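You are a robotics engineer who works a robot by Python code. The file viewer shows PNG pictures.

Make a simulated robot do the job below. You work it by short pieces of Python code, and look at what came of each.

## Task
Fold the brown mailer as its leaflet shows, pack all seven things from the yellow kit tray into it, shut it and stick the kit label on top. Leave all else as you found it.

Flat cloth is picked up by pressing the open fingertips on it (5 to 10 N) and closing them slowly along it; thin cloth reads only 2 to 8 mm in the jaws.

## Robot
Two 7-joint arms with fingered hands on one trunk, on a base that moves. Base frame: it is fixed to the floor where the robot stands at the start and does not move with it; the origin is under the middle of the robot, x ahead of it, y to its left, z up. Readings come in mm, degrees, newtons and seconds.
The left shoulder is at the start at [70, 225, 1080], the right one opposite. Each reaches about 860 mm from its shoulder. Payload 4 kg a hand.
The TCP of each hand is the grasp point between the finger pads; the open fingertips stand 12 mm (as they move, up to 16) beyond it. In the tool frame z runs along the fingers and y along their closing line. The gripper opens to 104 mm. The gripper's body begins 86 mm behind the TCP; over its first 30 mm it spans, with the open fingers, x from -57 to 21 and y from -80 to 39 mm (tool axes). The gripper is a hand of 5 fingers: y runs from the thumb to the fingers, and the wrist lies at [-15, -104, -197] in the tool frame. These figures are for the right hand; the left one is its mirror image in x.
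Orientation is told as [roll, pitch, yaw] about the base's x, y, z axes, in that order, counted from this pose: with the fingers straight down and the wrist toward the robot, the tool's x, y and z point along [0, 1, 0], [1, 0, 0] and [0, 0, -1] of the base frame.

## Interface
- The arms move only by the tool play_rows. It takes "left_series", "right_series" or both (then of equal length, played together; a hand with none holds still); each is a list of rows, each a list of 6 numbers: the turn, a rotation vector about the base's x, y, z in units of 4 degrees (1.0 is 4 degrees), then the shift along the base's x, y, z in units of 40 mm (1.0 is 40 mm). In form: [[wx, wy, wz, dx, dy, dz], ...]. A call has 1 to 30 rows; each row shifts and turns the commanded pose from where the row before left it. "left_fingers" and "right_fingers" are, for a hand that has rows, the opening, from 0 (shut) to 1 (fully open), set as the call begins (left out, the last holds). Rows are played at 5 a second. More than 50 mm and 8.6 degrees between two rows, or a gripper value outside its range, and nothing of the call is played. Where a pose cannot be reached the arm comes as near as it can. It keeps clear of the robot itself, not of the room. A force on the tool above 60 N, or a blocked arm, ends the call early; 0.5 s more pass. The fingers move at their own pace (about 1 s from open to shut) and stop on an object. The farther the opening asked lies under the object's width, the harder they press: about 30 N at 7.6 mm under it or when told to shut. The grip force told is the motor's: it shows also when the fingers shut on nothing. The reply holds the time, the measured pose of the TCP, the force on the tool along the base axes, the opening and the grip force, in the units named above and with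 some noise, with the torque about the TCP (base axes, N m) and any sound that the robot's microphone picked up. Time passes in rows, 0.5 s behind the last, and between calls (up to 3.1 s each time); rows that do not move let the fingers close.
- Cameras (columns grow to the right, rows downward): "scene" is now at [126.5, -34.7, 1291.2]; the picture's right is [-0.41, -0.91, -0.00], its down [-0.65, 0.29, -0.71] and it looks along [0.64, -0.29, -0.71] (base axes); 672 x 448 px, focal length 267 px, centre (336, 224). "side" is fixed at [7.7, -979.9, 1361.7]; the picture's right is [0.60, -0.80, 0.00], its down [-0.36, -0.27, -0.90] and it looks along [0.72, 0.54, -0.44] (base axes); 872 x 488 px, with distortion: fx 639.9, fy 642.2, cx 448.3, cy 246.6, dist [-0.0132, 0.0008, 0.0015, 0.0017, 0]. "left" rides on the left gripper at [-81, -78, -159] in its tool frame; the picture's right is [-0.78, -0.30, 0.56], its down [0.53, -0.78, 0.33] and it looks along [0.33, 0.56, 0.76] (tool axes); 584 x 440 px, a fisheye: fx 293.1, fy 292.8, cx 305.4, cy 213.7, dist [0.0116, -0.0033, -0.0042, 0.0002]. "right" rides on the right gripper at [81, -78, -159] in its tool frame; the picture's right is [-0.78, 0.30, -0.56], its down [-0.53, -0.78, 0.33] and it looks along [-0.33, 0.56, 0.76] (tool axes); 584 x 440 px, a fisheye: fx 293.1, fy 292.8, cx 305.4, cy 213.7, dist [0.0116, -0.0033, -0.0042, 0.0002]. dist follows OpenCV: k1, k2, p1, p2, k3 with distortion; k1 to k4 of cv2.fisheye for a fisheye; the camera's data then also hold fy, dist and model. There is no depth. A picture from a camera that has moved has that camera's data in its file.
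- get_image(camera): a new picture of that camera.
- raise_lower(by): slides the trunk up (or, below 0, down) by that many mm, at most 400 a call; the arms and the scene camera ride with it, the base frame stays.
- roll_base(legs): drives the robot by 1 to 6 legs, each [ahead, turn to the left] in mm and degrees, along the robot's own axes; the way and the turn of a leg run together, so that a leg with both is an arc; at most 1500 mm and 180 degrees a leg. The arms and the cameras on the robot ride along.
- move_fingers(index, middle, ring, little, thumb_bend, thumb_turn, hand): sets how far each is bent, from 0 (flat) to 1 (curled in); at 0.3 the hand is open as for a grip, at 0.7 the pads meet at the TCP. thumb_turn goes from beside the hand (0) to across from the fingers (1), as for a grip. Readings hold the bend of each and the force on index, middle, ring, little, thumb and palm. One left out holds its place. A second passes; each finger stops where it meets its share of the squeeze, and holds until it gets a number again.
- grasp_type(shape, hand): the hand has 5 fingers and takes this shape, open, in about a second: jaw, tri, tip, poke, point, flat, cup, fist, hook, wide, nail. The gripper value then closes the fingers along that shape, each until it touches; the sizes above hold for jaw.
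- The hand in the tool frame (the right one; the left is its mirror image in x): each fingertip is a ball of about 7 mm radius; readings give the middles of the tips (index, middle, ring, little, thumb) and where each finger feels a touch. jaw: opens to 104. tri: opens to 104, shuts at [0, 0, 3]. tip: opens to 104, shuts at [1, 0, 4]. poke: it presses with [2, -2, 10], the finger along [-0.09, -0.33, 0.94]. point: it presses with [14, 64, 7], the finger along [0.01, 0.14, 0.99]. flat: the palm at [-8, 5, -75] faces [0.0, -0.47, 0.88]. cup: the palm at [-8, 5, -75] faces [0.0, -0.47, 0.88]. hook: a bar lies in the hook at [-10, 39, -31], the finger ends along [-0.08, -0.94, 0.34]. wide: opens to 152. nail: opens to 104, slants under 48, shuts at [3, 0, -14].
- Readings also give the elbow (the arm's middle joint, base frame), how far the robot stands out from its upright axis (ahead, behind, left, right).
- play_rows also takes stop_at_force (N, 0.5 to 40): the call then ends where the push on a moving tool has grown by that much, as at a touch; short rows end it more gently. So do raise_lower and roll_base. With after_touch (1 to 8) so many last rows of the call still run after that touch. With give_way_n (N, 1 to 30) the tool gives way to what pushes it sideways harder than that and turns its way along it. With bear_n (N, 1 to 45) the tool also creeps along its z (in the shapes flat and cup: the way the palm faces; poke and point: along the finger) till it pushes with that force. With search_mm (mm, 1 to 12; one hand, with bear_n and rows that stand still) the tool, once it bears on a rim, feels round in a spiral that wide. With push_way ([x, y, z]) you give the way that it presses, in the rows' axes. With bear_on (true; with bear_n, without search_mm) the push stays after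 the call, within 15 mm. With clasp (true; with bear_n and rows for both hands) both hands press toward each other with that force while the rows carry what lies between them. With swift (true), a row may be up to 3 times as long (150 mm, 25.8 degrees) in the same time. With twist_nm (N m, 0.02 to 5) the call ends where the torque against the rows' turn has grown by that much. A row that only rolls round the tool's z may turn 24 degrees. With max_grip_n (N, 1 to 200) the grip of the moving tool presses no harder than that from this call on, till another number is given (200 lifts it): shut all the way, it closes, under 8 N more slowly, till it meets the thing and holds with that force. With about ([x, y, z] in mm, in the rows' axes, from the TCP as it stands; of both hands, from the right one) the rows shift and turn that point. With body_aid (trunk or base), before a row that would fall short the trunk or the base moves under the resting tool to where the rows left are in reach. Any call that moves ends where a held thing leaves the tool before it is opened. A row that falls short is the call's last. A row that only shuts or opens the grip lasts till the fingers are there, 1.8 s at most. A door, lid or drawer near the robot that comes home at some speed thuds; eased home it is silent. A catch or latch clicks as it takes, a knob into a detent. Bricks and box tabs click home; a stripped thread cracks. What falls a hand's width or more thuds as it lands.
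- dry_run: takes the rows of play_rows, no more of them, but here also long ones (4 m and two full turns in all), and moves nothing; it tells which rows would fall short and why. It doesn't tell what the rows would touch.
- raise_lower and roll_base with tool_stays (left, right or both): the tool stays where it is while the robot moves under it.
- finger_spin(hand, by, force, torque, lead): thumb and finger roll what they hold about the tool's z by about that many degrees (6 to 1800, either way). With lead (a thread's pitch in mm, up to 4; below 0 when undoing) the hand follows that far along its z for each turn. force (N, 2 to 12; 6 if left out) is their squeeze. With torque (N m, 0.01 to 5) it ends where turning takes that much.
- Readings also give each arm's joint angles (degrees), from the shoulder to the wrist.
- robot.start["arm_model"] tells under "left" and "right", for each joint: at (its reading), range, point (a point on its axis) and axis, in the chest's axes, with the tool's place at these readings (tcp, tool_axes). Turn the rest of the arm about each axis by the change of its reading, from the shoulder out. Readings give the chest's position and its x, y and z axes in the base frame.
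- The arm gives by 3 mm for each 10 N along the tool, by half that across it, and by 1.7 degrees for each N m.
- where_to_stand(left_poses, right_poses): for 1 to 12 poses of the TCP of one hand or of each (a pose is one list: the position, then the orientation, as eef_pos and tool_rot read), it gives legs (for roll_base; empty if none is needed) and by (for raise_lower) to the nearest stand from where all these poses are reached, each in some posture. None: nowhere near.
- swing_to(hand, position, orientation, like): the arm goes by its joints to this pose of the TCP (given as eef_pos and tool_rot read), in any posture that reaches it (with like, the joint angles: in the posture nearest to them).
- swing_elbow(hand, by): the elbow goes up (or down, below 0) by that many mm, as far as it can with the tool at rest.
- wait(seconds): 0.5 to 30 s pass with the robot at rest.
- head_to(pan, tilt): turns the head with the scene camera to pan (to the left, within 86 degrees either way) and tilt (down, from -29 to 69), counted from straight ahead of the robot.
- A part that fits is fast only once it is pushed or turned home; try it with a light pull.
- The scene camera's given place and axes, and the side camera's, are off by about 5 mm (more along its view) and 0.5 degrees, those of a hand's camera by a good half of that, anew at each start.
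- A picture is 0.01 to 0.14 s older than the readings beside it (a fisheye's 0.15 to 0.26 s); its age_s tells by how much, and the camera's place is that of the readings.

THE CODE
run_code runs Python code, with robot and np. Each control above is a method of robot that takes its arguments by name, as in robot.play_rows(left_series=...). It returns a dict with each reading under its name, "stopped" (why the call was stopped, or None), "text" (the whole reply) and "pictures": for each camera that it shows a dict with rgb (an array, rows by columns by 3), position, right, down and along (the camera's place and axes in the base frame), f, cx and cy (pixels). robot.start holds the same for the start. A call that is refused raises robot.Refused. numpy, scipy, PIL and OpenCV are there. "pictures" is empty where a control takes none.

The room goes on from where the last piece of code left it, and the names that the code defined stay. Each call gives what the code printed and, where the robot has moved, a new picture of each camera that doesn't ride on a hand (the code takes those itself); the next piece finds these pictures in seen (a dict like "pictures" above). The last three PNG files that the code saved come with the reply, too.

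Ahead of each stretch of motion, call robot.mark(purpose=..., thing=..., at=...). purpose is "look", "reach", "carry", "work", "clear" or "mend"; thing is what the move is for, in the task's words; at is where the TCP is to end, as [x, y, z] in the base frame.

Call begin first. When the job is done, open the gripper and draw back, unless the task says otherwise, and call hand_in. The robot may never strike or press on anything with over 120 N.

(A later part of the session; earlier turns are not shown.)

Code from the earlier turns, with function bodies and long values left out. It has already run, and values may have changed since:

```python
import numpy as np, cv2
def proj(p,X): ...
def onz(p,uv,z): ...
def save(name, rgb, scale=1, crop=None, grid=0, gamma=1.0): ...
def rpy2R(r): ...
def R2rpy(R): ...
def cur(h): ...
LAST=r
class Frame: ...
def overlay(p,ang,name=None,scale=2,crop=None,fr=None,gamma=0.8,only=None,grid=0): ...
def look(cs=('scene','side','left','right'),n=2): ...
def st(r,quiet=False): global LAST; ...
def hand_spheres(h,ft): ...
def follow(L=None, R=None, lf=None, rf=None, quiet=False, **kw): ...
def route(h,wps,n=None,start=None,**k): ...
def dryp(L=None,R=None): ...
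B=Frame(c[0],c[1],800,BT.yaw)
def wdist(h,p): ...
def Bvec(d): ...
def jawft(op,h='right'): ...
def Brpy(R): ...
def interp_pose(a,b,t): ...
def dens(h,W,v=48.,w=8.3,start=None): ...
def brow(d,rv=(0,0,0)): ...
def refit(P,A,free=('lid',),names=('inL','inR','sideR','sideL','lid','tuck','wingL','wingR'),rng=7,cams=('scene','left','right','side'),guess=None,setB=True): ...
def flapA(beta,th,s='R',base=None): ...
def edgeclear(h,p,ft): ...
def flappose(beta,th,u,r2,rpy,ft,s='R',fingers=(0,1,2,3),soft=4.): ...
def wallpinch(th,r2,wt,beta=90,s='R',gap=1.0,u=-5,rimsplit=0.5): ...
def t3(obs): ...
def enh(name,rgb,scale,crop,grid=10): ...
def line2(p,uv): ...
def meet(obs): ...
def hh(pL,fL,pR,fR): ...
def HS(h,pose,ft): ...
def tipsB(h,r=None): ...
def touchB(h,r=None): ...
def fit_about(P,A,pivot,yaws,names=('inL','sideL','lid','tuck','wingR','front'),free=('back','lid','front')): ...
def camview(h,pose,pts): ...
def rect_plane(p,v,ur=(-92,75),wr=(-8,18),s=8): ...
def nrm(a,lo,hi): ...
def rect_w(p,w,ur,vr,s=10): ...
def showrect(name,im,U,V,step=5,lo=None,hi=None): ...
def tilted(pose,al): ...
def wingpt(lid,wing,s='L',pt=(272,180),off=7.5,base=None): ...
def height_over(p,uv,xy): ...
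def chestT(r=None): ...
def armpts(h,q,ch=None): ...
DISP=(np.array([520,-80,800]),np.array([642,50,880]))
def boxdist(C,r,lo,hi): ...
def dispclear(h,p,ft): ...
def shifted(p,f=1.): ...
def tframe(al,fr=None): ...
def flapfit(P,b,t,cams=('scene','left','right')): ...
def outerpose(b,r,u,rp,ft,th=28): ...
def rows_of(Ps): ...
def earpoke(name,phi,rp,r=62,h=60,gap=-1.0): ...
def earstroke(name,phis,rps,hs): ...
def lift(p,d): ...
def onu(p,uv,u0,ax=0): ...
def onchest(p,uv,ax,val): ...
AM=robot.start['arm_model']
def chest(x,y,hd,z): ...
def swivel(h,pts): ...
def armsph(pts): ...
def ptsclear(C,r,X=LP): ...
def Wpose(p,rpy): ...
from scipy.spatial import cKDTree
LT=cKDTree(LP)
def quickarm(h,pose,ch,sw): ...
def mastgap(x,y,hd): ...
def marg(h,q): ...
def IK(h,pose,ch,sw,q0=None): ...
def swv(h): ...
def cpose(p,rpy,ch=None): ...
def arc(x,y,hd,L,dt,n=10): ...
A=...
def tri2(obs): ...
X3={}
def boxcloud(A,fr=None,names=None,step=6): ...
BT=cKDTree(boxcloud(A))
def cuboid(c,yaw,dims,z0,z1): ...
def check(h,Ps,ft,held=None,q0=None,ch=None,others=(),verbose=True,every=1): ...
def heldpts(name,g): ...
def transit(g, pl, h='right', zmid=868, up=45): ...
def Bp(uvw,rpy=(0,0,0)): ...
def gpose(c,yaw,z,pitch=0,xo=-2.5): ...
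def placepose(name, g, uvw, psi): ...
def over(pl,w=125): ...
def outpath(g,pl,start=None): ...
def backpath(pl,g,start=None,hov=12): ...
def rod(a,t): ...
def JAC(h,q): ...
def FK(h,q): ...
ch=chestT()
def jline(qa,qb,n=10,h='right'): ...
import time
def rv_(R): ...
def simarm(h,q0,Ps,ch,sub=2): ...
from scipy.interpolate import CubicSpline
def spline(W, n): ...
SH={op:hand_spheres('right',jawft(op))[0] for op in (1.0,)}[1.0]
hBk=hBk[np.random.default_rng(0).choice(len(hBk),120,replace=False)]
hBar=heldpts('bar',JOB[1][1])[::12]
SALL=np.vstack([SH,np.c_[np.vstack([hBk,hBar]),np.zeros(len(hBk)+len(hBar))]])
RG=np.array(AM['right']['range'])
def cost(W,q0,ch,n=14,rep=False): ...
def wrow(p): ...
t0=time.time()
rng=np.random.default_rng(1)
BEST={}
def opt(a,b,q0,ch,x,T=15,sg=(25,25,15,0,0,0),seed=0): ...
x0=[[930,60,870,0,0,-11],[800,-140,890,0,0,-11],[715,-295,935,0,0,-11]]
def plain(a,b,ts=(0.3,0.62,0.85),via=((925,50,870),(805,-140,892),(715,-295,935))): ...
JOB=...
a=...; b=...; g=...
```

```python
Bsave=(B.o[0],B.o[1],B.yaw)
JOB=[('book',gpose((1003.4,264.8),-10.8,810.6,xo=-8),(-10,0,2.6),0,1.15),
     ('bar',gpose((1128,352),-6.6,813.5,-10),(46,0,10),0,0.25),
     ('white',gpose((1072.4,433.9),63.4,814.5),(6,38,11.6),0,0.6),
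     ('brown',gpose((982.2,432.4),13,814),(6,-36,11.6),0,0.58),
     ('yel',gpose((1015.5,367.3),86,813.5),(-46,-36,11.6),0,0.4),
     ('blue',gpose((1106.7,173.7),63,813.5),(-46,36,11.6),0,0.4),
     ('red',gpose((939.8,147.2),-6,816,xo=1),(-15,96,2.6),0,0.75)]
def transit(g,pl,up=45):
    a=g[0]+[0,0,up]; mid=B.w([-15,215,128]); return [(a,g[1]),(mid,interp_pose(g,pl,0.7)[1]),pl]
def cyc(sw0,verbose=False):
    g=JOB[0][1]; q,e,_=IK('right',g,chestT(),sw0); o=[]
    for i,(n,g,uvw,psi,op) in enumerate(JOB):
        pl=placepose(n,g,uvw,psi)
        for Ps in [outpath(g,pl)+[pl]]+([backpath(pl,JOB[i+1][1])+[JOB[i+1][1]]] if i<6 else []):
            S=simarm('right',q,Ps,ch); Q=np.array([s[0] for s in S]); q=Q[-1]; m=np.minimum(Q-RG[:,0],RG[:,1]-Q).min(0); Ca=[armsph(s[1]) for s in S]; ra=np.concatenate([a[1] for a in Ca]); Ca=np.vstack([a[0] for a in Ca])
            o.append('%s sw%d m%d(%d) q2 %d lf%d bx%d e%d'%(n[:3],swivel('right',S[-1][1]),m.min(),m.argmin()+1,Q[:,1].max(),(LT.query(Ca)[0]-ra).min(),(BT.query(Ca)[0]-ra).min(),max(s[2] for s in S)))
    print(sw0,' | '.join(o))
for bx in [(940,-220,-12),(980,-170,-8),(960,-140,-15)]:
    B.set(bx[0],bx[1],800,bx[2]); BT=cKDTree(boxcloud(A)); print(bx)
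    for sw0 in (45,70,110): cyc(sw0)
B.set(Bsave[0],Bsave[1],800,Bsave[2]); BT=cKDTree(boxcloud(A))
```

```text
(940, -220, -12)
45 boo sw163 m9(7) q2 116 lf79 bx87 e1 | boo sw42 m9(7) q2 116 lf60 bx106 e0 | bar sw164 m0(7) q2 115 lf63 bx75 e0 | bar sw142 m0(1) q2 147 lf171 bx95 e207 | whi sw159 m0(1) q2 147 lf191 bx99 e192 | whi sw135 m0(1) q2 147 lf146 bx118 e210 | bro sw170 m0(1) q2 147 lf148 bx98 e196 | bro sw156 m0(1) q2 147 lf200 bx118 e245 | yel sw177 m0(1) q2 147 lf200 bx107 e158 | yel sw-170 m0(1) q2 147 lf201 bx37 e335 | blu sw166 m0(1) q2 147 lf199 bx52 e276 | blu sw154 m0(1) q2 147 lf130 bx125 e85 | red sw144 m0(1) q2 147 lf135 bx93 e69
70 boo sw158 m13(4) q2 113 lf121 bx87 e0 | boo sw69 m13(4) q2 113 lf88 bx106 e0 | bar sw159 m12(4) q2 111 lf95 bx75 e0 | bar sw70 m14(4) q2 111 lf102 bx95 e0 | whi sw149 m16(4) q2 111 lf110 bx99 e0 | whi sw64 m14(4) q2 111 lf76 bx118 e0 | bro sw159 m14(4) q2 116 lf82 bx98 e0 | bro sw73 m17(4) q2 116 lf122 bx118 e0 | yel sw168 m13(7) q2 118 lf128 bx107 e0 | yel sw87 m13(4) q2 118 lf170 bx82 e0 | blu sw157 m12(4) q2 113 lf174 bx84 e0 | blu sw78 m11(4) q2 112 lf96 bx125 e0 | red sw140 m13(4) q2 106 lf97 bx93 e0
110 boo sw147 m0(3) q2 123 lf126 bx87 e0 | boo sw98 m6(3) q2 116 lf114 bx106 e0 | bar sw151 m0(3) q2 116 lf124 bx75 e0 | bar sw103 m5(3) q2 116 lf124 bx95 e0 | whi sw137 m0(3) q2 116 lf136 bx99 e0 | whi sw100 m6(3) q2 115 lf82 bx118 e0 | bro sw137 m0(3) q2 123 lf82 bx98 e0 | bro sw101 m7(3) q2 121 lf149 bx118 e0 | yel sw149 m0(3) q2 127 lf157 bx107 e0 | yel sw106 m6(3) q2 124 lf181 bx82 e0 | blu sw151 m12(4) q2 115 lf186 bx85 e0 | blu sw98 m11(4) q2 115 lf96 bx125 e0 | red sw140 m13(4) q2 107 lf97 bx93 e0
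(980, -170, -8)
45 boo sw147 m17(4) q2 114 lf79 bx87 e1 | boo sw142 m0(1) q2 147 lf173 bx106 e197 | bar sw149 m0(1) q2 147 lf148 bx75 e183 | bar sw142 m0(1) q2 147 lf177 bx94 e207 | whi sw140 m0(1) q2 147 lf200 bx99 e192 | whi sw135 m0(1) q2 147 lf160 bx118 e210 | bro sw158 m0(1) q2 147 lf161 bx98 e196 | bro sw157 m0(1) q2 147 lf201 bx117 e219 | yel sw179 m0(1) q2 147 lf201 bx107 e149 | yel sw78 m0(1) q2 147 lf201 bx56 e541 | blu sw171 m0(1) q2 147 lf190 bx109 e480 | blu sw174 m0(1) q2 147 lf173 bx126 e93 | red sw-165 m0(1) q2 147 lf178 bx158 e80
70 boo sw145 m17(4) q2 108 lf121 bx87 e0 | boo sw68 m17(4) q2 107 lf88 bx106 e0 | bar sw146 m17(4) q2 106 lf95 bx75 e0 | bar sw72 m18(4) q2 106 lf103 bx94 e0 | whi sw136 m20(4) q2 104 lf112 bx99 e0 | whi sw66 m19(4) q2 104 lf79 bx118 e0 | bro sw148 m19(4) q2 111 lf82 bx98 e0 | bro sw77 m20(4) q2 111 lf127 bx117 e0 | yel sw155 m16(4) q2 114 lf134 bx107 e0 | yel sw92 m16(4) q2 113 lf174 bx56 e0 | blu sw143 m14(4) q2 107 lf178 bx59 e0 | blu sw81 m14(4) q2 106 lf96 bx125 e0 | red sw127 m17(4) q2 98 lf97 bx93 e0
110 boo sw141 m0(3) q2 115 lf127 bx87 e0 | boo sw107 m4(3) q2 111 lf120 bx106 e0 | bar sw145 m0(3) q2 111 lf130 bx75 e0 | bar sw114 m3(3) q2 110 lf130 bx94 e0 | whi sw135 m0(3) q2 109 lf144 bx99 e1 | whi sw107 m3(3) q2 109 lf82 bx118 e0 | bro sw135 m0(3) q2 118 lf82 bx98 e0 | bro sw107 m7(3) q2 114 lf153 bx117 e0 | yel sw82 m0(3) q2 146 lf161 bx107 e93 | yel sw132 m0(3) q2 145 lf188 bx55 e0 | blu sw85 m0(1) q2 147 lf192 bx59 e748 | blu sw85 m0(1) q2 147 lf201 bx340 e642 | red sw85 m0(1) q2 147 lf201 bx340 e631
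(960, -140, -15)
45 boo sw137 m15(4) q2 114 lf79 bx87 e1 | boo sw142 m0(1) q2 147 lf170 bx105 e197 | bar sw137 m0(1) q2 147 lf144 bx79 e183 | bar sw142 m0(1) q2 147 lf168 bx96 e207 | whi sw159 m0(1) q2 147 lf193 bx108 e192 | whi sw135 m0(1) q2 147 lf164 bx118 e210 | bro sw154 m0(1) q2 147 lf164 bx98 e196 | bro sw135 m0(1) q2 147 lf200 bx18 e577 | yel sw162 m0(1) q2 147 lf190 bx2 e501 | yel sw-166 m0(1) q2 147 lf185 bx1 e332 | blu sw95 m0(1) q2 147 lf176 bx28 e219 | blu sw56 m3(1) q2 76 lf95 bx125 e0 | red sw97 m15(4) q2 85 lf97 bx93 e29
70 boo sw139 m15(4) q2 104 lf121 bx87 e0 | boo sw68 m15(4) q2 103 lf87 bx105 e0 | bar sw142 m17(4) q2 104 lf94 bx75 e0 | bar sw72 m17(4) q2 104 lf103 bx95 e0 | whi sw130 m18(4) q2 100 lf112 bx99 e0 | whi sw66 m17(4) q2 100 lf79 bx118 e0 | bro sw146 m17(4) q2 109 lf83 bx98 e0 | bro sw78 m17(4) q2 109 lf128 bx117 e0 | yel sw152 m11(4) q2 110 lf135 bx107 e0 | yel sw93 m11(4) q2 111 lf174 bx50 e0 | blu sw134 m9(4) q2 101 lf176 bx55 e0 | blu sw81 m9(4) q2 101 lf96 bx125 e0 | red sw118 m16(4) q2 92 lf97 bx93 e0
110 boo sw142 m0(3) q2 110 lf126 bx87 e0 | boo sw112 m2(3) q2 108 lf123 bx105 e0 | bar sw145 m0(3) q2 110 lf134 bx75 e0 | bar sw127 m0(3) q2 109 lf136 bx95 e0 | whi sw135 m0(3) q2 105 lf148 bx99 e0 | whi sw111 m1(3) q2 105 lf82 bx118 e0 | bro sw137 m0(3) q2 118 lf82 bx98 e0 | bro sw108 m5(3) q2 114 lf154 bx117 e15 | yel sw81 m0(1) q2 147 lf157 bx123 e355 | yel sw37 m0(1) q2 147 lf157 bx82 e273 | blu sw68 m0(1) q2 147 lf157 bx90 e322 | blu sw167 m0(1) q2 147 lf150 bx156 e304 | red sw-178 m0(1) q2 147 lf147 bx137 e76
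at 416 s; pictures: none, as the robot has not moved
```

```python
def summ(Ps,q0,ch_=None,h='right',tag=''):
    S=simarm(h,q0,Ps,ch_ or ch); Q=np.array([s[0] for s in S]); m=np.minimum(Q-RG[:,0],RG[:,1]-Q).min(0)
    print(tag,'marg',m.round().astype(int).tolist(),'err',round(max(s[2] for s in S)),'sw',[round(swivel(h,s[1])) for s in S[::4]],'q',Q[-1].round().astype(int).tolist(),'elbow',S[-1][1][3].round()); return Q[-1]
def slide(pl,src,tgt,n=14,dz=1.5,bow=(0,0)):
    F0=Frame(src[0],src[1],800,src[2]); loc=F0.l(pl[0]); Rl=F0.R.T@pl[1]; out=[]
    for t in (1-np.cos(np.pi*np.arange(1,n+1)/n))/2:
        v=np.array(src)+(np.array(tgt)-src)*t+np.r_[bow,0]*np.sin(np.pi*t); F=Frame(v[0],v[1],800,v[2]); out.append((F.w(loc+[0,0,dz*min(1,t*10)]),F.R@Rl))
    return out
qn=LAST['right_joint angles']
for pit in (0,15,25):
  for u in (0,35):
    gw=Bp([u,135.5,55],(0,pit,90))
    Ps=route('right',[Wpose((850,-50,1020),(0,0,60)),lift(gw,[-15,0,90]),gw])
    q=summ(Ps,qn,tag='pit %d u %d'%(pit,u))
    q=summ(slide(gw,Bsave,(960,-190,-12)),q,tag='   slide')
```

```text
pit 0 u 0 marg [41, 0, 6, 0, 17, 52, 39] err 0 sw [95, 77, 80, 129, 137] q [86, 139, -141, 89, 145, -54, -133] elbow [ 536. -338. 1299.]
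   slide marg [83, 8, 6, 44, 14, 62, 40] err 0 sw [136, 134, 129, 128] q [87, 90, -135, 92, 150, -26, -94] elbow [ 805. -277. 1283.]
pit 0 u 35 marg [41, 0, 11, 1, 27, 52, 48] err 0 sw [95, 77, 80, 119, 125] q [94, 140, -136, 85, 135, -60, -124] elbow [ 535. -336. 1267.]
   slide marg [67, 7, 0, 50, 2, 56, 48] err 0 sw [124, 122, 120, 132] q [97, 85, -147, 84, 162, -30, -102] elbow [ 828. -257. 1286.]
pit 15 u 0 marg [41, 0, 9, 0, 33, 52, 57] err 0 sw [95, 77, 80, 126, 140] q [77, 137, -138, 102, 129, -35, -115] elbow [ 554. -339. 1335.]
   slide marg [93, 11, 9, 35, 35, 80, 58] err 0 sw [142, 143, 133, 120] q [58, 87, -99, 96, 104, -32, -48] elbow [ 817. -266. 1277.]
pit 15 u 35 marg [41, 0, 13, 1, 43, 52, 66] err 0 sw [95, 77, 80, 115, 127] q [86, 138, -134, 98, 118, -44, -106] elbow [ 544. -339. 1301.]
   slide marg [84, 9, 13, 40, 46, 71, 67] err 0 sw [128, 128, 124, 123] q [85, 83, -127, 88, 116, -33, -58] elbow [ 836. -249. 1281.]
pit 25 u 0 marg [41, 0, 10, 0, 55, 51, 81] err 0 sw [95, 77, 81, 121, 140] q [73, 134, -137, 109, 104, -28, -88] elbow [ 570. -340. 1347.]
   slide marg [95, 13, 10, 30, 60, 74, 85] err 0 sw [144, 142, 125, 118] q [75, 83, -114, 97, 91, -41, -32] elbow [ 836. -249. 1275.]
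pit 25 u 35 marg [41, 0, 13, 1, 61, 50, 87] err 0 sw [95, 77, 80, 110, 126] q [84, 137, -134, 105, 98, -40, -85] elbow [ 551. -340. 1308.]
   slide marg [77, 10, 13, 35, 62, 74, 88] err 0 sw [128, 124, 120, 123] q [91, 78, -133, 88, 102, -39, -41] elbow [ 856. -228. 1286.]
at 416 s; pictures: none, as the robot has not moved
```

```python
BP=(965,-185,-10)
def setB(v):
    global BT
    B.set(v[0],v[1],800,v[2]); BT=cKDTree(boxcloud(A))
setB(Bsave)
gw=Bp([15,135.5,58],(0,16,90))
for sw0 in (None,80):
    qn=np.array(LAST['right_joint angles']) if sw0 is None else IK('right',cur('right'),ch,sw0,q0=LAST['right_joint angles'])[0]
    setB(Bsave)
    PA=route('right',[Wpose((900,-40,1010),(0,12,58)),Wpose((755,-215,950),(0,16,74)),lift(gw,[-3,0,62]),gw])
    print(len(PA),[wdist('right',p) for p in PA[::2]])
    q=check('right',PA,jawft(0.35),q0=qn); summ(PA,qn)
    PS=slide(gw,Bsave,BP); q=summ(PS,q,tag='slide')
    setB(BP); g=JOB[0][1]
    PB_=route('right',[lift(PS[-1],[0,0,60]),Wpose((990,130,915),(0,8,25)),(g[0]+[0,0,60],g[1]),g],start=PS[-1]); q=summ(PB_,q,tag='to book')
    for i,(n,g,uvw,psi,op) in enumerate(JOB):
        pl=placepose(n,g,uvw,psi); q=summ(outpath(g,pl)+[pl],q,tag=n)
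        if i<6: q=summ(backpath(pl,JOB[i+1][1])+[JOB[i+1][1]],q,tag='  back')
    g2=Bp([15,135.5,58],(0,16,90)); q=summ(route('right',[over(pl),lift(g2,[0,0,60]),g2],start=pl),q,tag='regrasp'); q=summ(slide(g2,BP,Bsave),q,tag='slide back')
setB(Bsave)
```

```text
19 [np.float64(295.0), np.float64(279.0), np.float64(278.0), np.float64(290.0), np.float64(291.0), np.float64(291.0), np.float64(307.0), np.float64(349.0), np.float64(409.0), np.float64(436.0)]
{'hand-box': (13, 18), 'lim4': (7, 3), '-err': (0, 18), 'lim2': (0, 11)}
   swivel [95, 85, 81, 82, 103, 125, 127] q end [86.0, 143.0, -134.0, 101.0, 112.0, -45.0, -103.0]
 marg [41, 0, 13, 8, 49, 45, 69] err 0 sw [95, 82, 81, 103, 125] q [86, 143, -134, 101, 112, -45, -103] elbow [ 520. -334. 1300.]
slide marg [81, 5, 13, 36, 52, 70, 70] err 0 sw [127, 126, 121, 122] q [89, 84, -131, 93, 109, -33, -52] elbow [ 833. -253. 1284.]
to book marg [73, 53, 17, 29, 58, 36, 47] err 0 sw [118, 111, 111, 108, 104] q [70, 30, -113, 83, 37, -73, 125] elbow [ 914.   23. 1188.]
book marg [82, 32, 0, 17, 125, 37, 41] err 0 sw [104, 107, 110, 118, 140] q [82, 96, -147, 108, -7, -40, 131] elbow [ 774. -297. 1284.]
  back marg [88, 34, 5, 16, 127, 38, 50] err 0 sw [137, 118, 109, 106, 105, 105] q [66, 11, -109, 40, 36, -58, 107] elbow [ 872.  122. 1160.]
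bar marg [85, 34, 0, 16, 128, 35, 28] err 0 sw [105, 106, 109, 116, 125, 147] q [81, 93, -147, 101, -19, -42, 144] elbow [ 786. -290. 1282.]
  back marg [84, 34, 5, 17, 54, 58, 37] err 0 sw [140, 122, 113, 109, 116, 113] q [69, 12, -113, 34, 110, -22, -12] elbow [ 880.  119. 1175.]
white marg [73, 33, 0, 19, 57, 62, 49] err 0 sw [114, 125, 117, 111, 109, 136] q [88, 94, -147, 109, 2, -42, 123] elbow [ 784. -291. 1281.]
  back marg [82, 32, 4, 18, 120, 43, 56] err 0 sw [130, 112, 111, 108, 106, 105] q [71, 9, -115, 61, 42, -58, 104] elbow [ 875.  137. 1184.]
brown marg [75, 27, 0, 18, 121, 44, 55] err 0 sw [105, 108, 111, 111, 115, 130] q [89, 106, -147, 104, -2, -31, 117] elbow [ 725. -322. 1282.]
  back marg [83, 30, 8, 19, 51, 68, 61] err 0 sw [133, 123, 112, 107, 114, 107] q [69, 29, -108, 60, 113, -23, -37] elbow [ 912.   27. 1185.]
yel marg [82, 24, 0, 16, 52, 68, 45] err 10 sw [108, 113, 109, 115, 126, 137] q [82, 107, -147, 112, -13, -37, 127] elbow [ 715. -326. 1294.]
  back marg [92, 26, 7, 15, 54, 62, 50] err 0 sw [140, 128, 112, 108, 114] q [66, 53, -106, 68, 110, -17, -29] elbow [ 907. -108. 1205.]
blue marg [84, 35, 10, 13, 56, 61, 39] err 0 sw [114, 112, 110, 122, 141] q [70, 94, -137, 117, -7, -49, 133] elbow [ 782. -293. 1288.]
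  back marg [94, 35, 13, 13, 138, 33, 43] err 0 sw [139, 117, 107, 105] q [64, 51, -114, 111, 20, -78, 129] elbow [ 904. -104. 1193.]
red marg [94, 46, 19, 16, 139, 34, 43] err 0 sw [105, 108, 118, 135] q [67, 85, -128, 113, 3, -52, 129] elbow [ 822. -261. 1269.]
regrasp marg [96, 43, 20, 17, 59, 59, 47] err 0 sw [132, 117, 117, 116, 112] q [58, 85, -97, 93, 105, -36, -50] elbow [ 825. -259. 1271.]
slide back marg [96, 14, 10, 36, 32, 80, 57] err 0 sw [118, 131, 145, 144] q [74, 133, -137, 102, 132, -33, -115] elbow [ 576. -340. 1345.]
19 [np.float64(295.0), np.float64(279.0), np.float64(278.0), np.float64(290.0), np.float64(291.0), np.float64(291.0), np.float64(307.0), np.float64(349.0), np.float64(409.0), np.float64(436.0)]
{'hand-box': (13, 18), 'lim4': (7, 3), '-err': (0, 18), 'lim2': (1, 16)}
   swivel [82, 94, 109, 124, 132, 130, 131] q end [83.0, 140.0, -135.0, 101.0, 117.0, -42.0, -105.0]
 marg [87, 2, 12, 8, 45, 41, 67] err 0 sw [82, 99, 119, 132, 129] q [83, 140, -135, 101, 117, -42, -105] elbow [ 533. -337. 1312.]
slide marg [87, 7, 12, 36, 48, 73, 68] err 0 sw [131, 131, 124, 121] q [81, 85, -121, 93, 108, -34, -51] elbow [ 830. -255. 1280.]
to book marg [83, 54, 27, 29, 59, 34, 51] err 0 sw [117, 110, 108, 103, 99] q [66, 31, -107, 83, 34, -75, 121] elbow [ 909.   13. 1173.]
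book marg [91, 34, 3, 17, 128, 34, 40] err 0 sw [99, 103, 109, 122, 142] q [79, 95, -144, 108, -7, -40, 132] elbow [ 777. -296. 1285.]
  back marg [91, 34, 7, 16, 128, 38, 49] err 0 sw [138, 119, 109, 105, 103, 104] q [66, 11, -108, 40, 35, -58, 106] elbow [ 872.  121. 1158.]
bar marg [87, 34, 0, 16, 129, 34, 28] err 0 sw [103, 105, 108, 117, 126, 147] q [81, 93, -147, 101, -19, -42, 144] elbow [ 786. -290. 1282.]
  back marg [84, 34, 5, 17, 54, 58, 37] err 0 sw [140, 122, 113, 109, 116, 113] q [69, 12, -113, 34, 110, -22, -12] elbow [ 880.  119. 1175.]
white marg [73, 33, 0, 19, 57, 62, 49] err 0 sw [114, 125, 117, 111, 109, 136] q [88, 94, -147, 109, 2, -42, 123] elbow [ 784. -291. 1281.]
  back marg [82, 32, 4, 18, 120, 43, 56] err 0 sw [130, 112, 111, 108, 106, 105] q [71, 9, -115, 61, 42, -58, 104] elbow [ 875.  137. 1184.]
brown marg [75, 27, 0, 18, 121, 44, 55] err 0 sw [105, 108, 111, 111, 115, 130] q [89, 106, -147, 104, -2, -31, 117] elbow [ 725. -322. 1282.]
  back marg [83, 30, 8, 19, 51, 68, 61] err 0 sw [133, 123, 112, 107, 114, 107] q [69, 29, -108, 60, 113, -23, -37] elbow [ 912.   27. 1185.]
yel marg [82, 24, 0, 16, 52, 68, 45] err 10 sw [108, 113, 109, 115, 126, 137] q [82, 107, -147, 112, -13, -37, 127] elbow [ 715. -326. 1294.]
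  back marg [92, 26, 7, 15, 54, 62, 50] err 0 sw [140, 128, 112, 108, 114] q [66, 53, -106, 68, 110, -17, -29] elbow [ 907. -108. 1205.]
blue marg [84, 35, 10, 13, 56, 61, 39] err 0 sw [114, 112, 110, 122, 141] q [70, 94, -137, 117, -7, -49, 133] elbow [ 782. -293. 1288.]
  back marg [94, 35, 13, 13, 138, 33, 43] err 0 sw [139, 117, 107, 105] q [64, 51, -114, 111, 20, -78, 129] elbow [ 904. -104. 1193.]
red marg [94, 46, 19, 16, 139, 34, 43] err 0 sw [105, 108, 118, 135] q [67, 85, -128, 113, 3, -52, 129] elbow [ 822. -261. 1269.]
regrasp marg [96, 43, 20, 17, 59, 59, 47] err 0 sw [132, 117, 117, 116, 112] q [58, 85, -97, 93, 105, -36, -50] elbow [ 825. -259. 1271.]
slide back marg [96, 14, 10, 36, 32, 80, 57] err 0 sw [118, 131, 145, 144] q [74, 133, -137, 102, 132, -33, -115] elbow [ 576. -340. 1345.]
at 416 s; pictures: none, as the robot has not moved
```

```python
BP=(975,-170,-8)
gw=Bp([18,135.5,60],(0,16,90))
PA=route('right',[Wpose((900,-40,1010),(0,12,58)),Wpose((760,-215,955),(0,16,74)),lift(gw,[-3,0,62]),lift(gw,[0,0,45])])
d=dryp(R=PA+[gw]); print(d); check('right',PA,jawft(0.4))
if 'every row' in d:
    robot.mark(purpose='reach',thing='left wall of the brown mailer',at=gw[0].round().tolist())
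    st(robot.grasp_type(shape='jaw',hand='right'),True)
    r=follow(R=PA,rf=0.38)
    print(LAST['right_joint angles'],LAST['right_elbow'],LAST['chest position'])
    P=look(('right','side'),n=3)
    overlay(P['right'],A,'a.png',2)
```

```text
every row is in reach
{'hand-box': (17, 17), 'lim4': (7, 3), '-err': (0, 17), 'lim2': (0, 11)}
   swivel [95, 85, 81, 82, 100, 123] q end [80.0, 145.0, -126.0, 106.0, 115.0, -49.0, -102.0]
t 421.2
   L [-133.6, 949.1, 374.1] [-0.4, -7.5, 12.9] F [0.5, 0.4, -0.6] open 37.1 ff [0.1, 0.0, 0.0, 0.1, 0.0, 0.0]
   R [17.6, 133.7, 104.6] [-0.1, 16.1, 89.8] F [1.0, 0.3, 0.3] open 39.1 ff [0.0, 0.1, 0.0, 0.0, 0.0, 0.0]
[68.1, 139.0, -127.6, 106.4, 129.9, -38.6, -111.1] [552.4, -332.5, 1372.6] [417.0, 129.2, 1295.7]
at 421 s; pictures: scene, side, a.png
```

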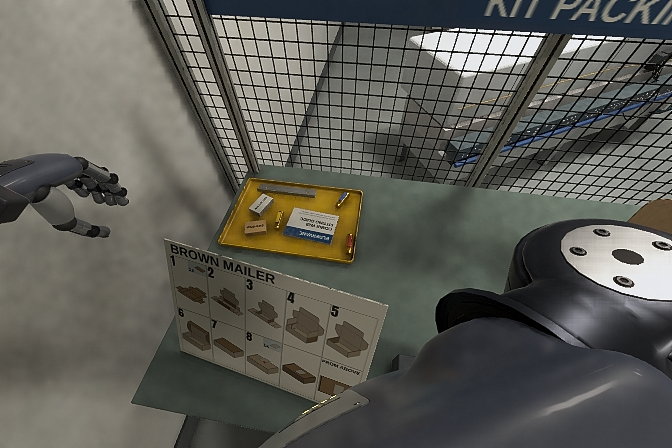

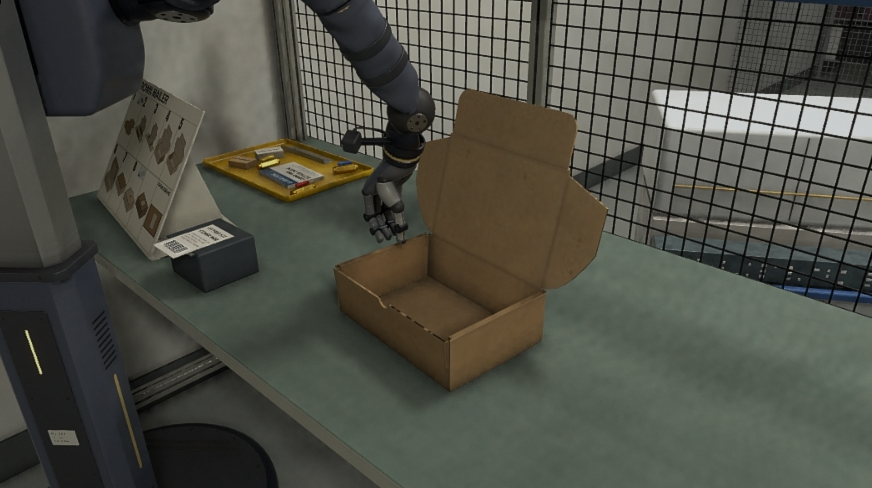

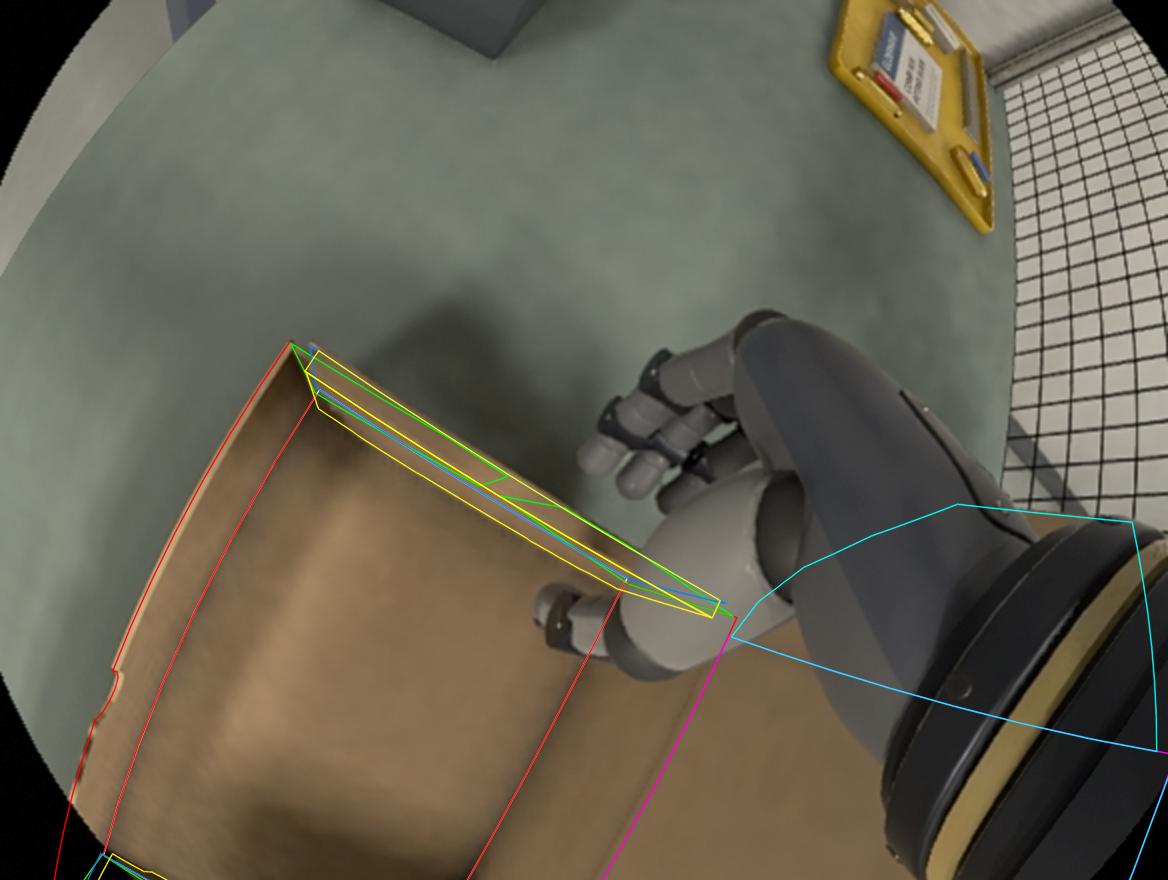

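```python
gw=Bp([18,136,60],(0,16,90))
r=follow(R=route('right',[gw],v=18),rf=0.38,quiet=True)
r=st(robot.play_rows(right_series=[brow([0,0,0])]*3,right_fingers=0.0,max_grip_n=24)); print(touchB('right'))
pr=cur('right'); PS=slide(pr,Bsave,BP,n=16)
d=dryp(R=PS); print(d)
if 'every row' in d and 6<LAST['right_opening']<14:
    robot.mark(purpose='carry',thing='brown mailer',at=PS[-1][0].round().tolist())
    r=robot.play_rows(right_series=rows_of([pr]+PS)); setB(BP); st(r); print(touchB('right'),LAST['right_joint angles'])
    P=look(n=4)
    overlay(P['right'],A,'a.png',2); overlay(P['side'],A,'b.png',4,crop=(340,50,600,290)); overlay(P['scene'],A,'c.png',3,crop=(330,90,672,330))
```

```text
t 424.9
   L [-133.1, 948.0, 372.9] [-0.4, -7.5, 12.9] F [0.8, 0.1, -1.3] open 37.1 ff [0.1, 0.0, 0.0, 0.0, 0.0, 0.1]
   R [18.2, 138.1, 60.8] [-0.2, 15.8, 89.9] F [0.0, 0.3, -0.5] open 3.4 ff [16.1, 5.2, 3.4, 0.1, 24.5, 0.1]
[[9.6, 140.2, 54.6], [28.4, 140.6, 54.7], [44.4, 139.9, 59.9], None, [16.4, 130.7, 61.3]]
every row is in reach
at 425 s; pictures: scene, side
```

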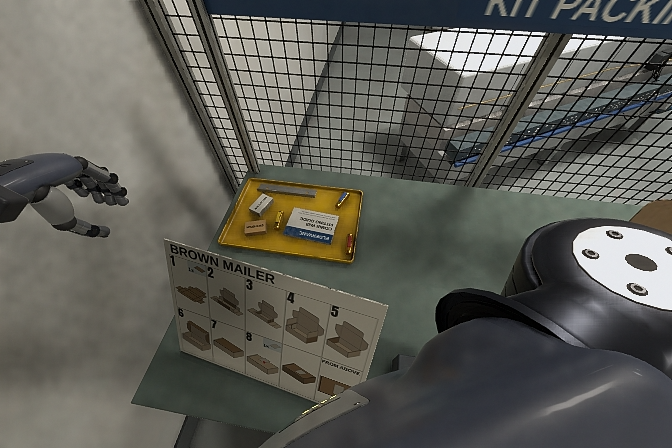

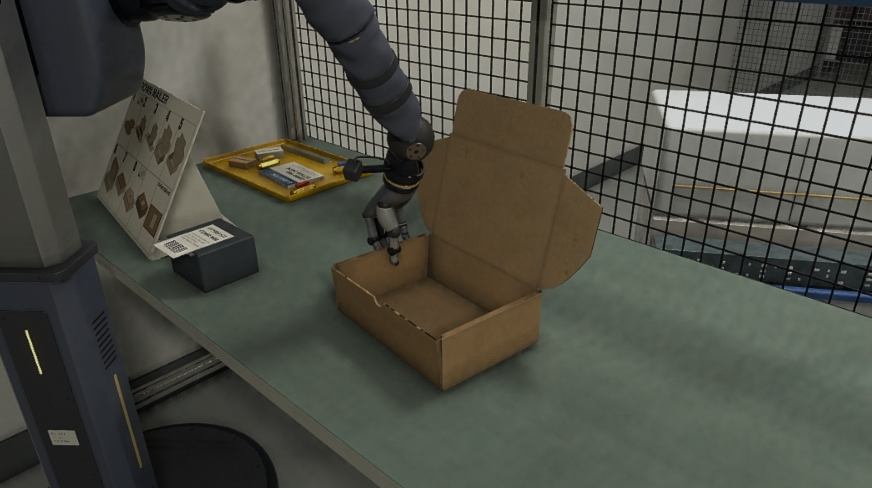

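```python
PS=slide(pr,Bsave,(978,-170,-6),n=16)
d=dryp(R=PS); print(d)
if 'every row' in d:
    robot.mark(purpose='carry',thing='brown mailer',at=PS[-1][0].round().tolist())
    r=robot.play_rows(right_series=rows_of([pr]+PS)); setB(BP); st(r); print(touchB('right'),LAST['right_joint angles'])
    P=look(n=4)
    overlay(P['right'],A,'a.png',2); overlay(P['side'],A,'b.png',4,crop=(340,50,600,290)); overlay(P['scene'],A,'c.png',3,crop=(330,90,672,330))
```

```text
every row is in reach
t 428.8
   L [-310.8, 638.3, 372.9] [-0.4, -7.5, 8.6] F [0.3, 1.2, -0.8] open 37.1 ff [0.1, 0.0, 0.0, 0.0, 0.0, 0.0]
   R [15.9, 138.3, 63.0] [0.2, 15.8, 92.1] F [0.5, 0.7, -1.4] open 3.3 ff [16.3, 5.0, 2.7, 0.1, 23.8, 0.0]
[[8.9, 140.9, 56.7], [25.4, 141.9, 58.4], [42.9, 139.8, 62.1], None, [15.3, 132.3, 62.5]] [58.4, 82.8, -95.1, 91.7, 104.9, -38.6, -52.3]
at 429 s; pictures: scene, side, a.png, b.png, c.png
```

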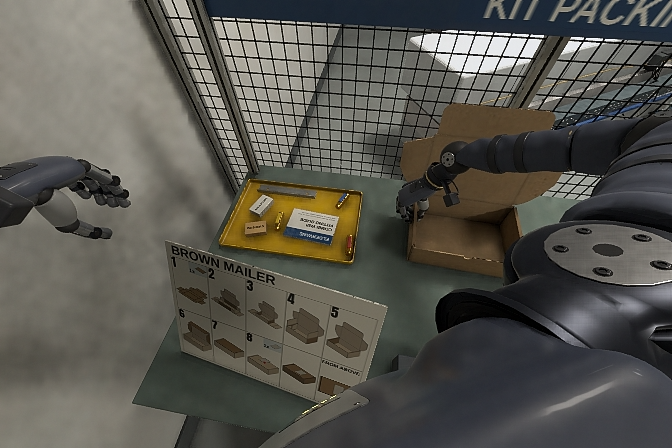

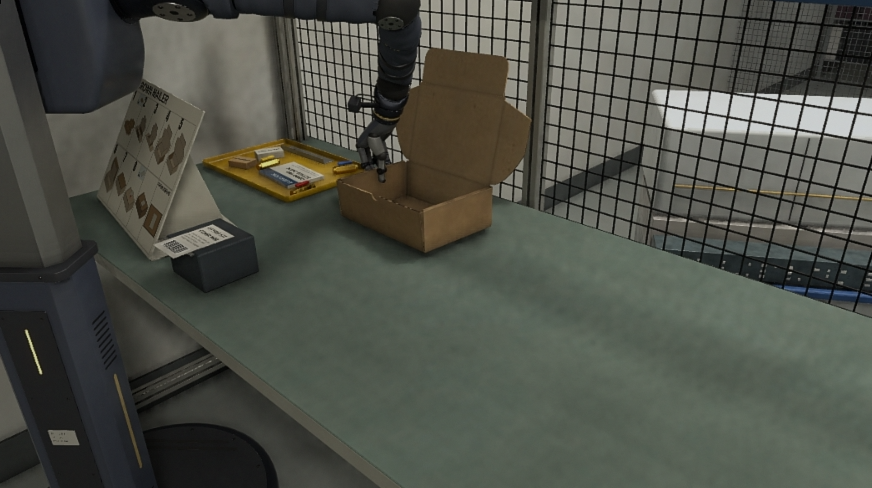

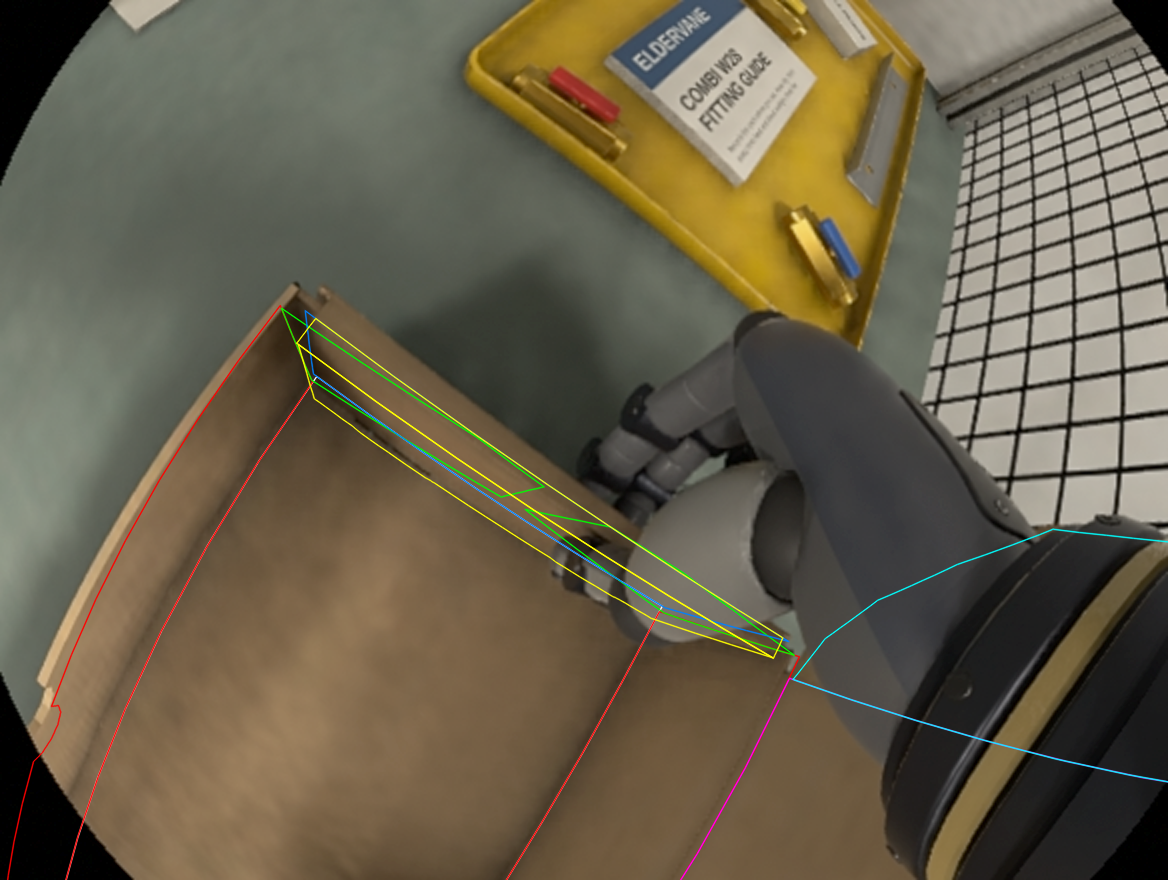

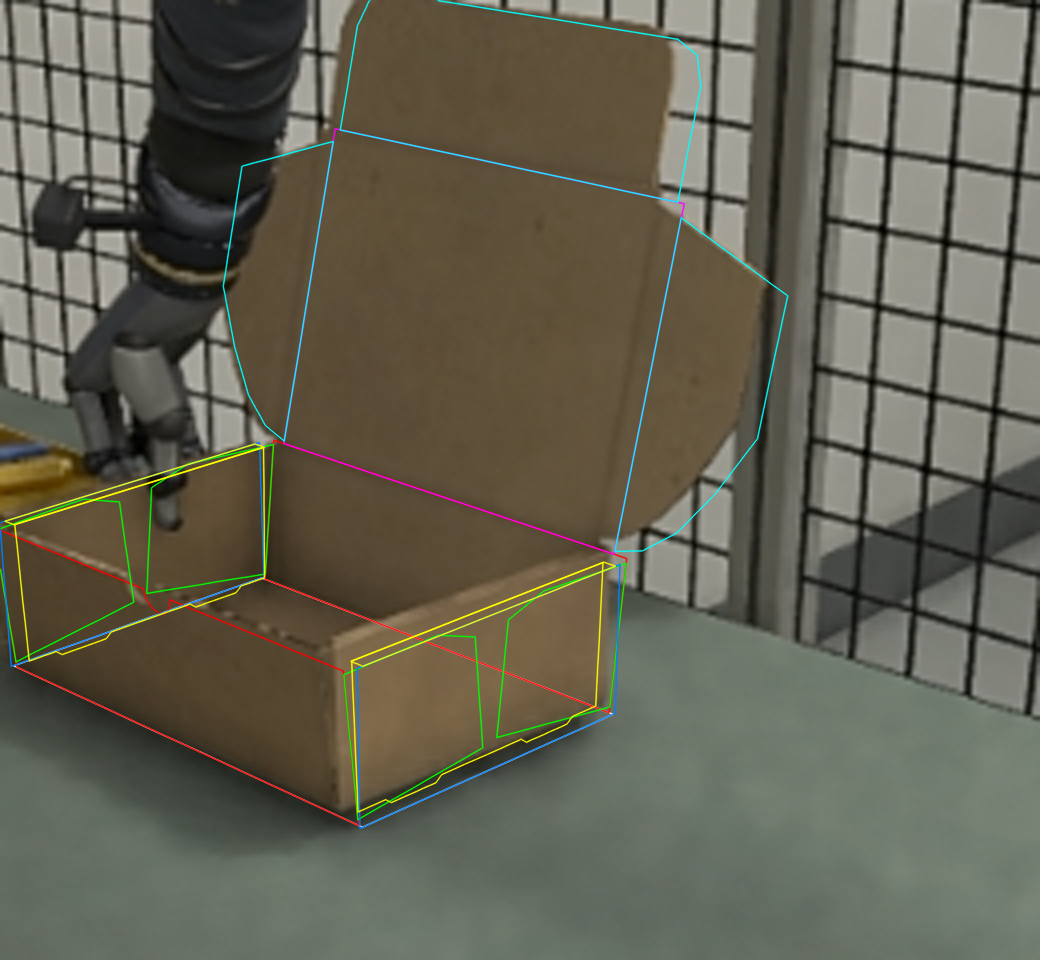

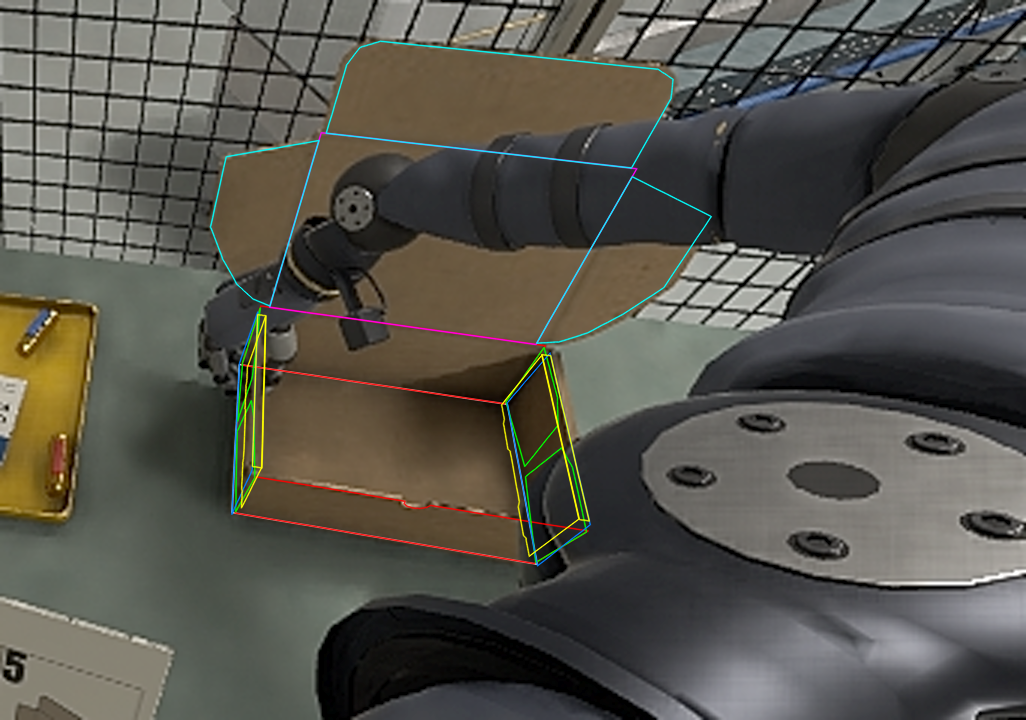

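```python
PR=look(('right',),n=10)['right']
save('a.png',PR['rgb'],9,crop=(228,10,345,100),grid=10)
save('b.png',PR['rgb'],7,crop=(340,10,470,175),grid=10)
for k in ('bkNR','bkFR','reTop','blTop','reN','reF','blN','blF','barNR','barFR','trNR'): print(k,np.ravel(proj(PR,X3[k])[0]).round(1))
```

```text
bkNR [303.   27.2]
bkFR [371.7  90.5]
reTop [291.2  46. ]
blTop [420.6 123.3]
reN [259.4  37. ]
reF [310.6  77.8]
blN [395.8 103.9]
blF [424.9 153.2]
barNR [428.   81.7]
barFR [438.  102.6]
trNR [234.3  33.5]
at 429 s; pictures: a.png, b.png
```

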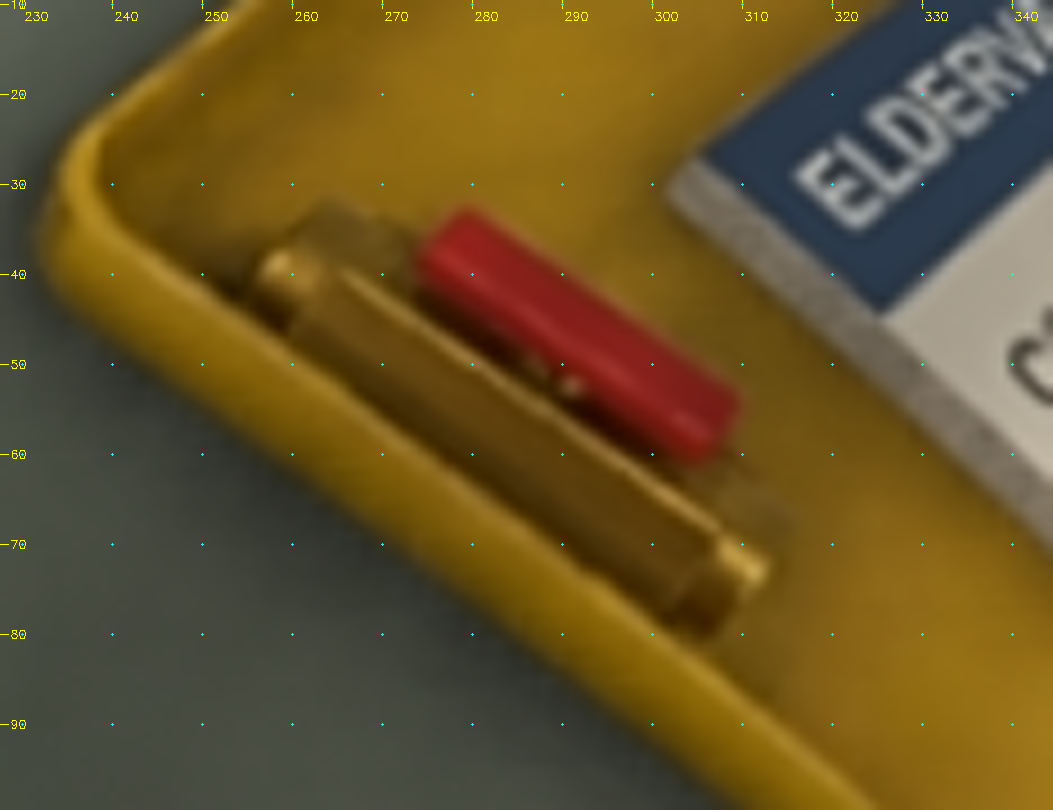

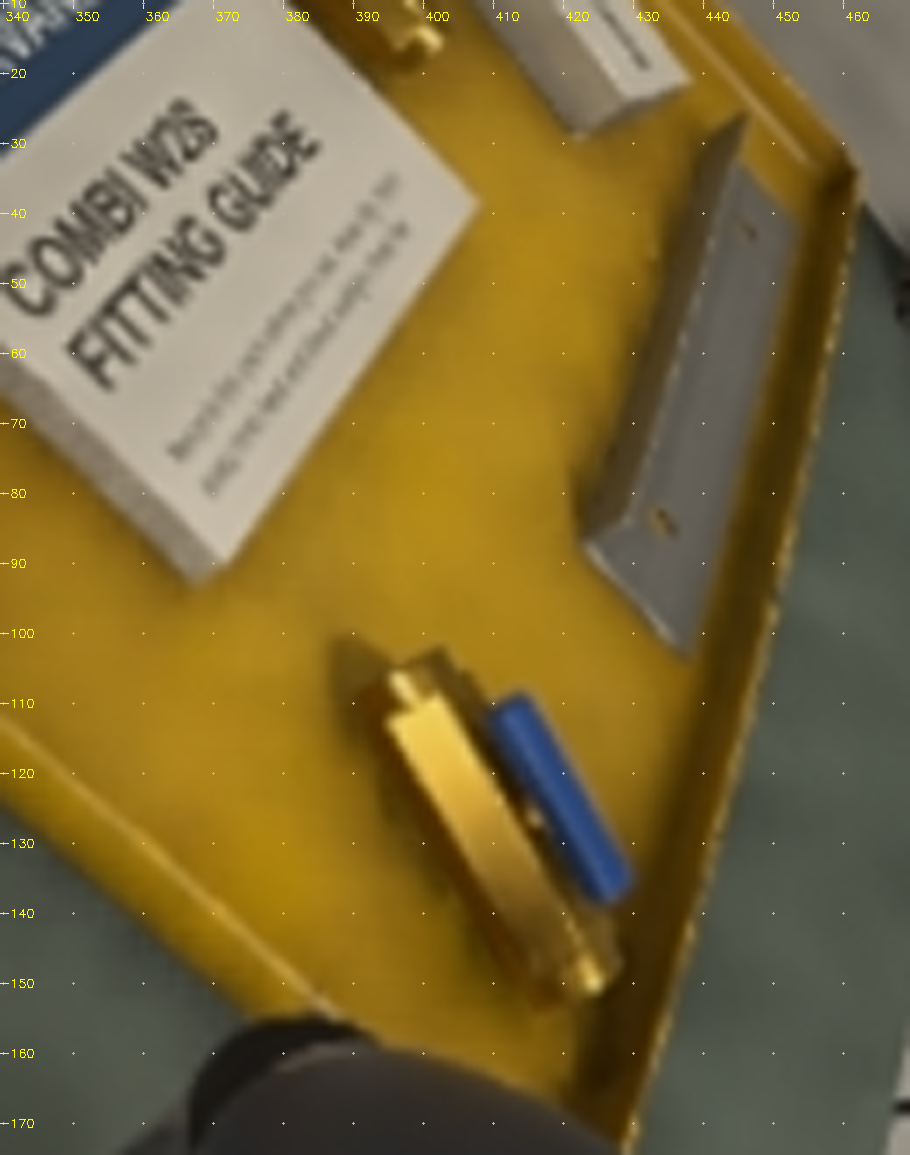

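```python
def vert(p,uvt,uvb,ztop):
    X=np.ravel(onz(p,uvt,ztop)); zs=np.linspace(790,ztop,200); e=[np.linalg.norm(np.ravel(proj(p,np.r_[X[:2],z])[0])-uvb) for z in zs]; return X.round(1),round(zs[int(np.argmin(e))],1)
print(vert(PR,(304.8,27),(301.2,31),812),vert(PR,(372.3,89.6),(367.3,93.5),812),vert(PR,(429,84),(422.8,87.3),817.5))
pr=cur('right'); g=JOB[0][1]
L1=[lift(pr,[0,0,d]) for d in (-1,-2,-1,6,22,45)]
L1+=route('right',[lift(pr,[0,20,70]),Wpose((995,140,905),(0,8,25)),(g[0]+[0,0,55],g[1])],start=L1[-1])
d=dryp(R=L1); print(d); check('right',L1[4:],jawft(0.4),others=['red','blue'])
if 'every row' in d:
    robot.mark(purpose='reach',thing='booklet (fitting guide) in the kit tray',at=g[0].round().tolist())
    r=st(robot.play_rows(right_series=rows_of([pr]+L1),right_fingers=0.42)); print(r['stopped'])
    r=st(robot.grasp_type(shape='wide',hand='right'),True); print(LAST['right_fingertips'],LAST['right_opening'],LAST['right_joint angles'],swv('right'))
    P=look(n=4); save('a.png',P['right']['rgb'],2); overlay(P['side'],A,'b.png',4,crop=(320,40,580,280))
```

```text
(array([939.3, 202.6, 812. ]), np.float64(803.9)) (array([1041.4,  184.4,  812. ]), np.float64(802.2)) (array([1118.6,  265.9,  817.5]), np.float64(805.5))
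every row is in reach
{'hand-box': (13, 0), 'lim4': (32, 9), '-err': (0, 17), 'lim6': (27, 17)}
   swivel [113, 106, 105, 102, 95, 86] q end [57.0, 35.0, -85.0, 91.0, 27.0, -87.0, 109.0]
t 433.7
   L [-311.0, 638.4, 372.9] [-0.4, -7.5, 8.5] F [0.2, -0.5, -0.2] open 37.1 ff [0.0, 0.1, 0.0, 0.1, 0.0, 0.0]
   R [-32.0, 443.1, 67.1] [-0.1, 0.2, -2.9] F [0.2, -0.4, 0.5] open 42.2 ff [0.0, 0.0, 0.0, 0.0, 0.1, 0.0]
None
[[5.6, 80.4, -13.0], [-10.5, 79.0, -10.1], [-27.9, 80.2, -14.0], [-46.0, 74.2, -33.6], [-0.8, -82.0, -13.6]] 148.2 [58.0, 35.6, -86.2, 91.2, 27.8, -87.1, 109.5] 82
at 435 s; pictures: scene, side, a.png, b.png
```

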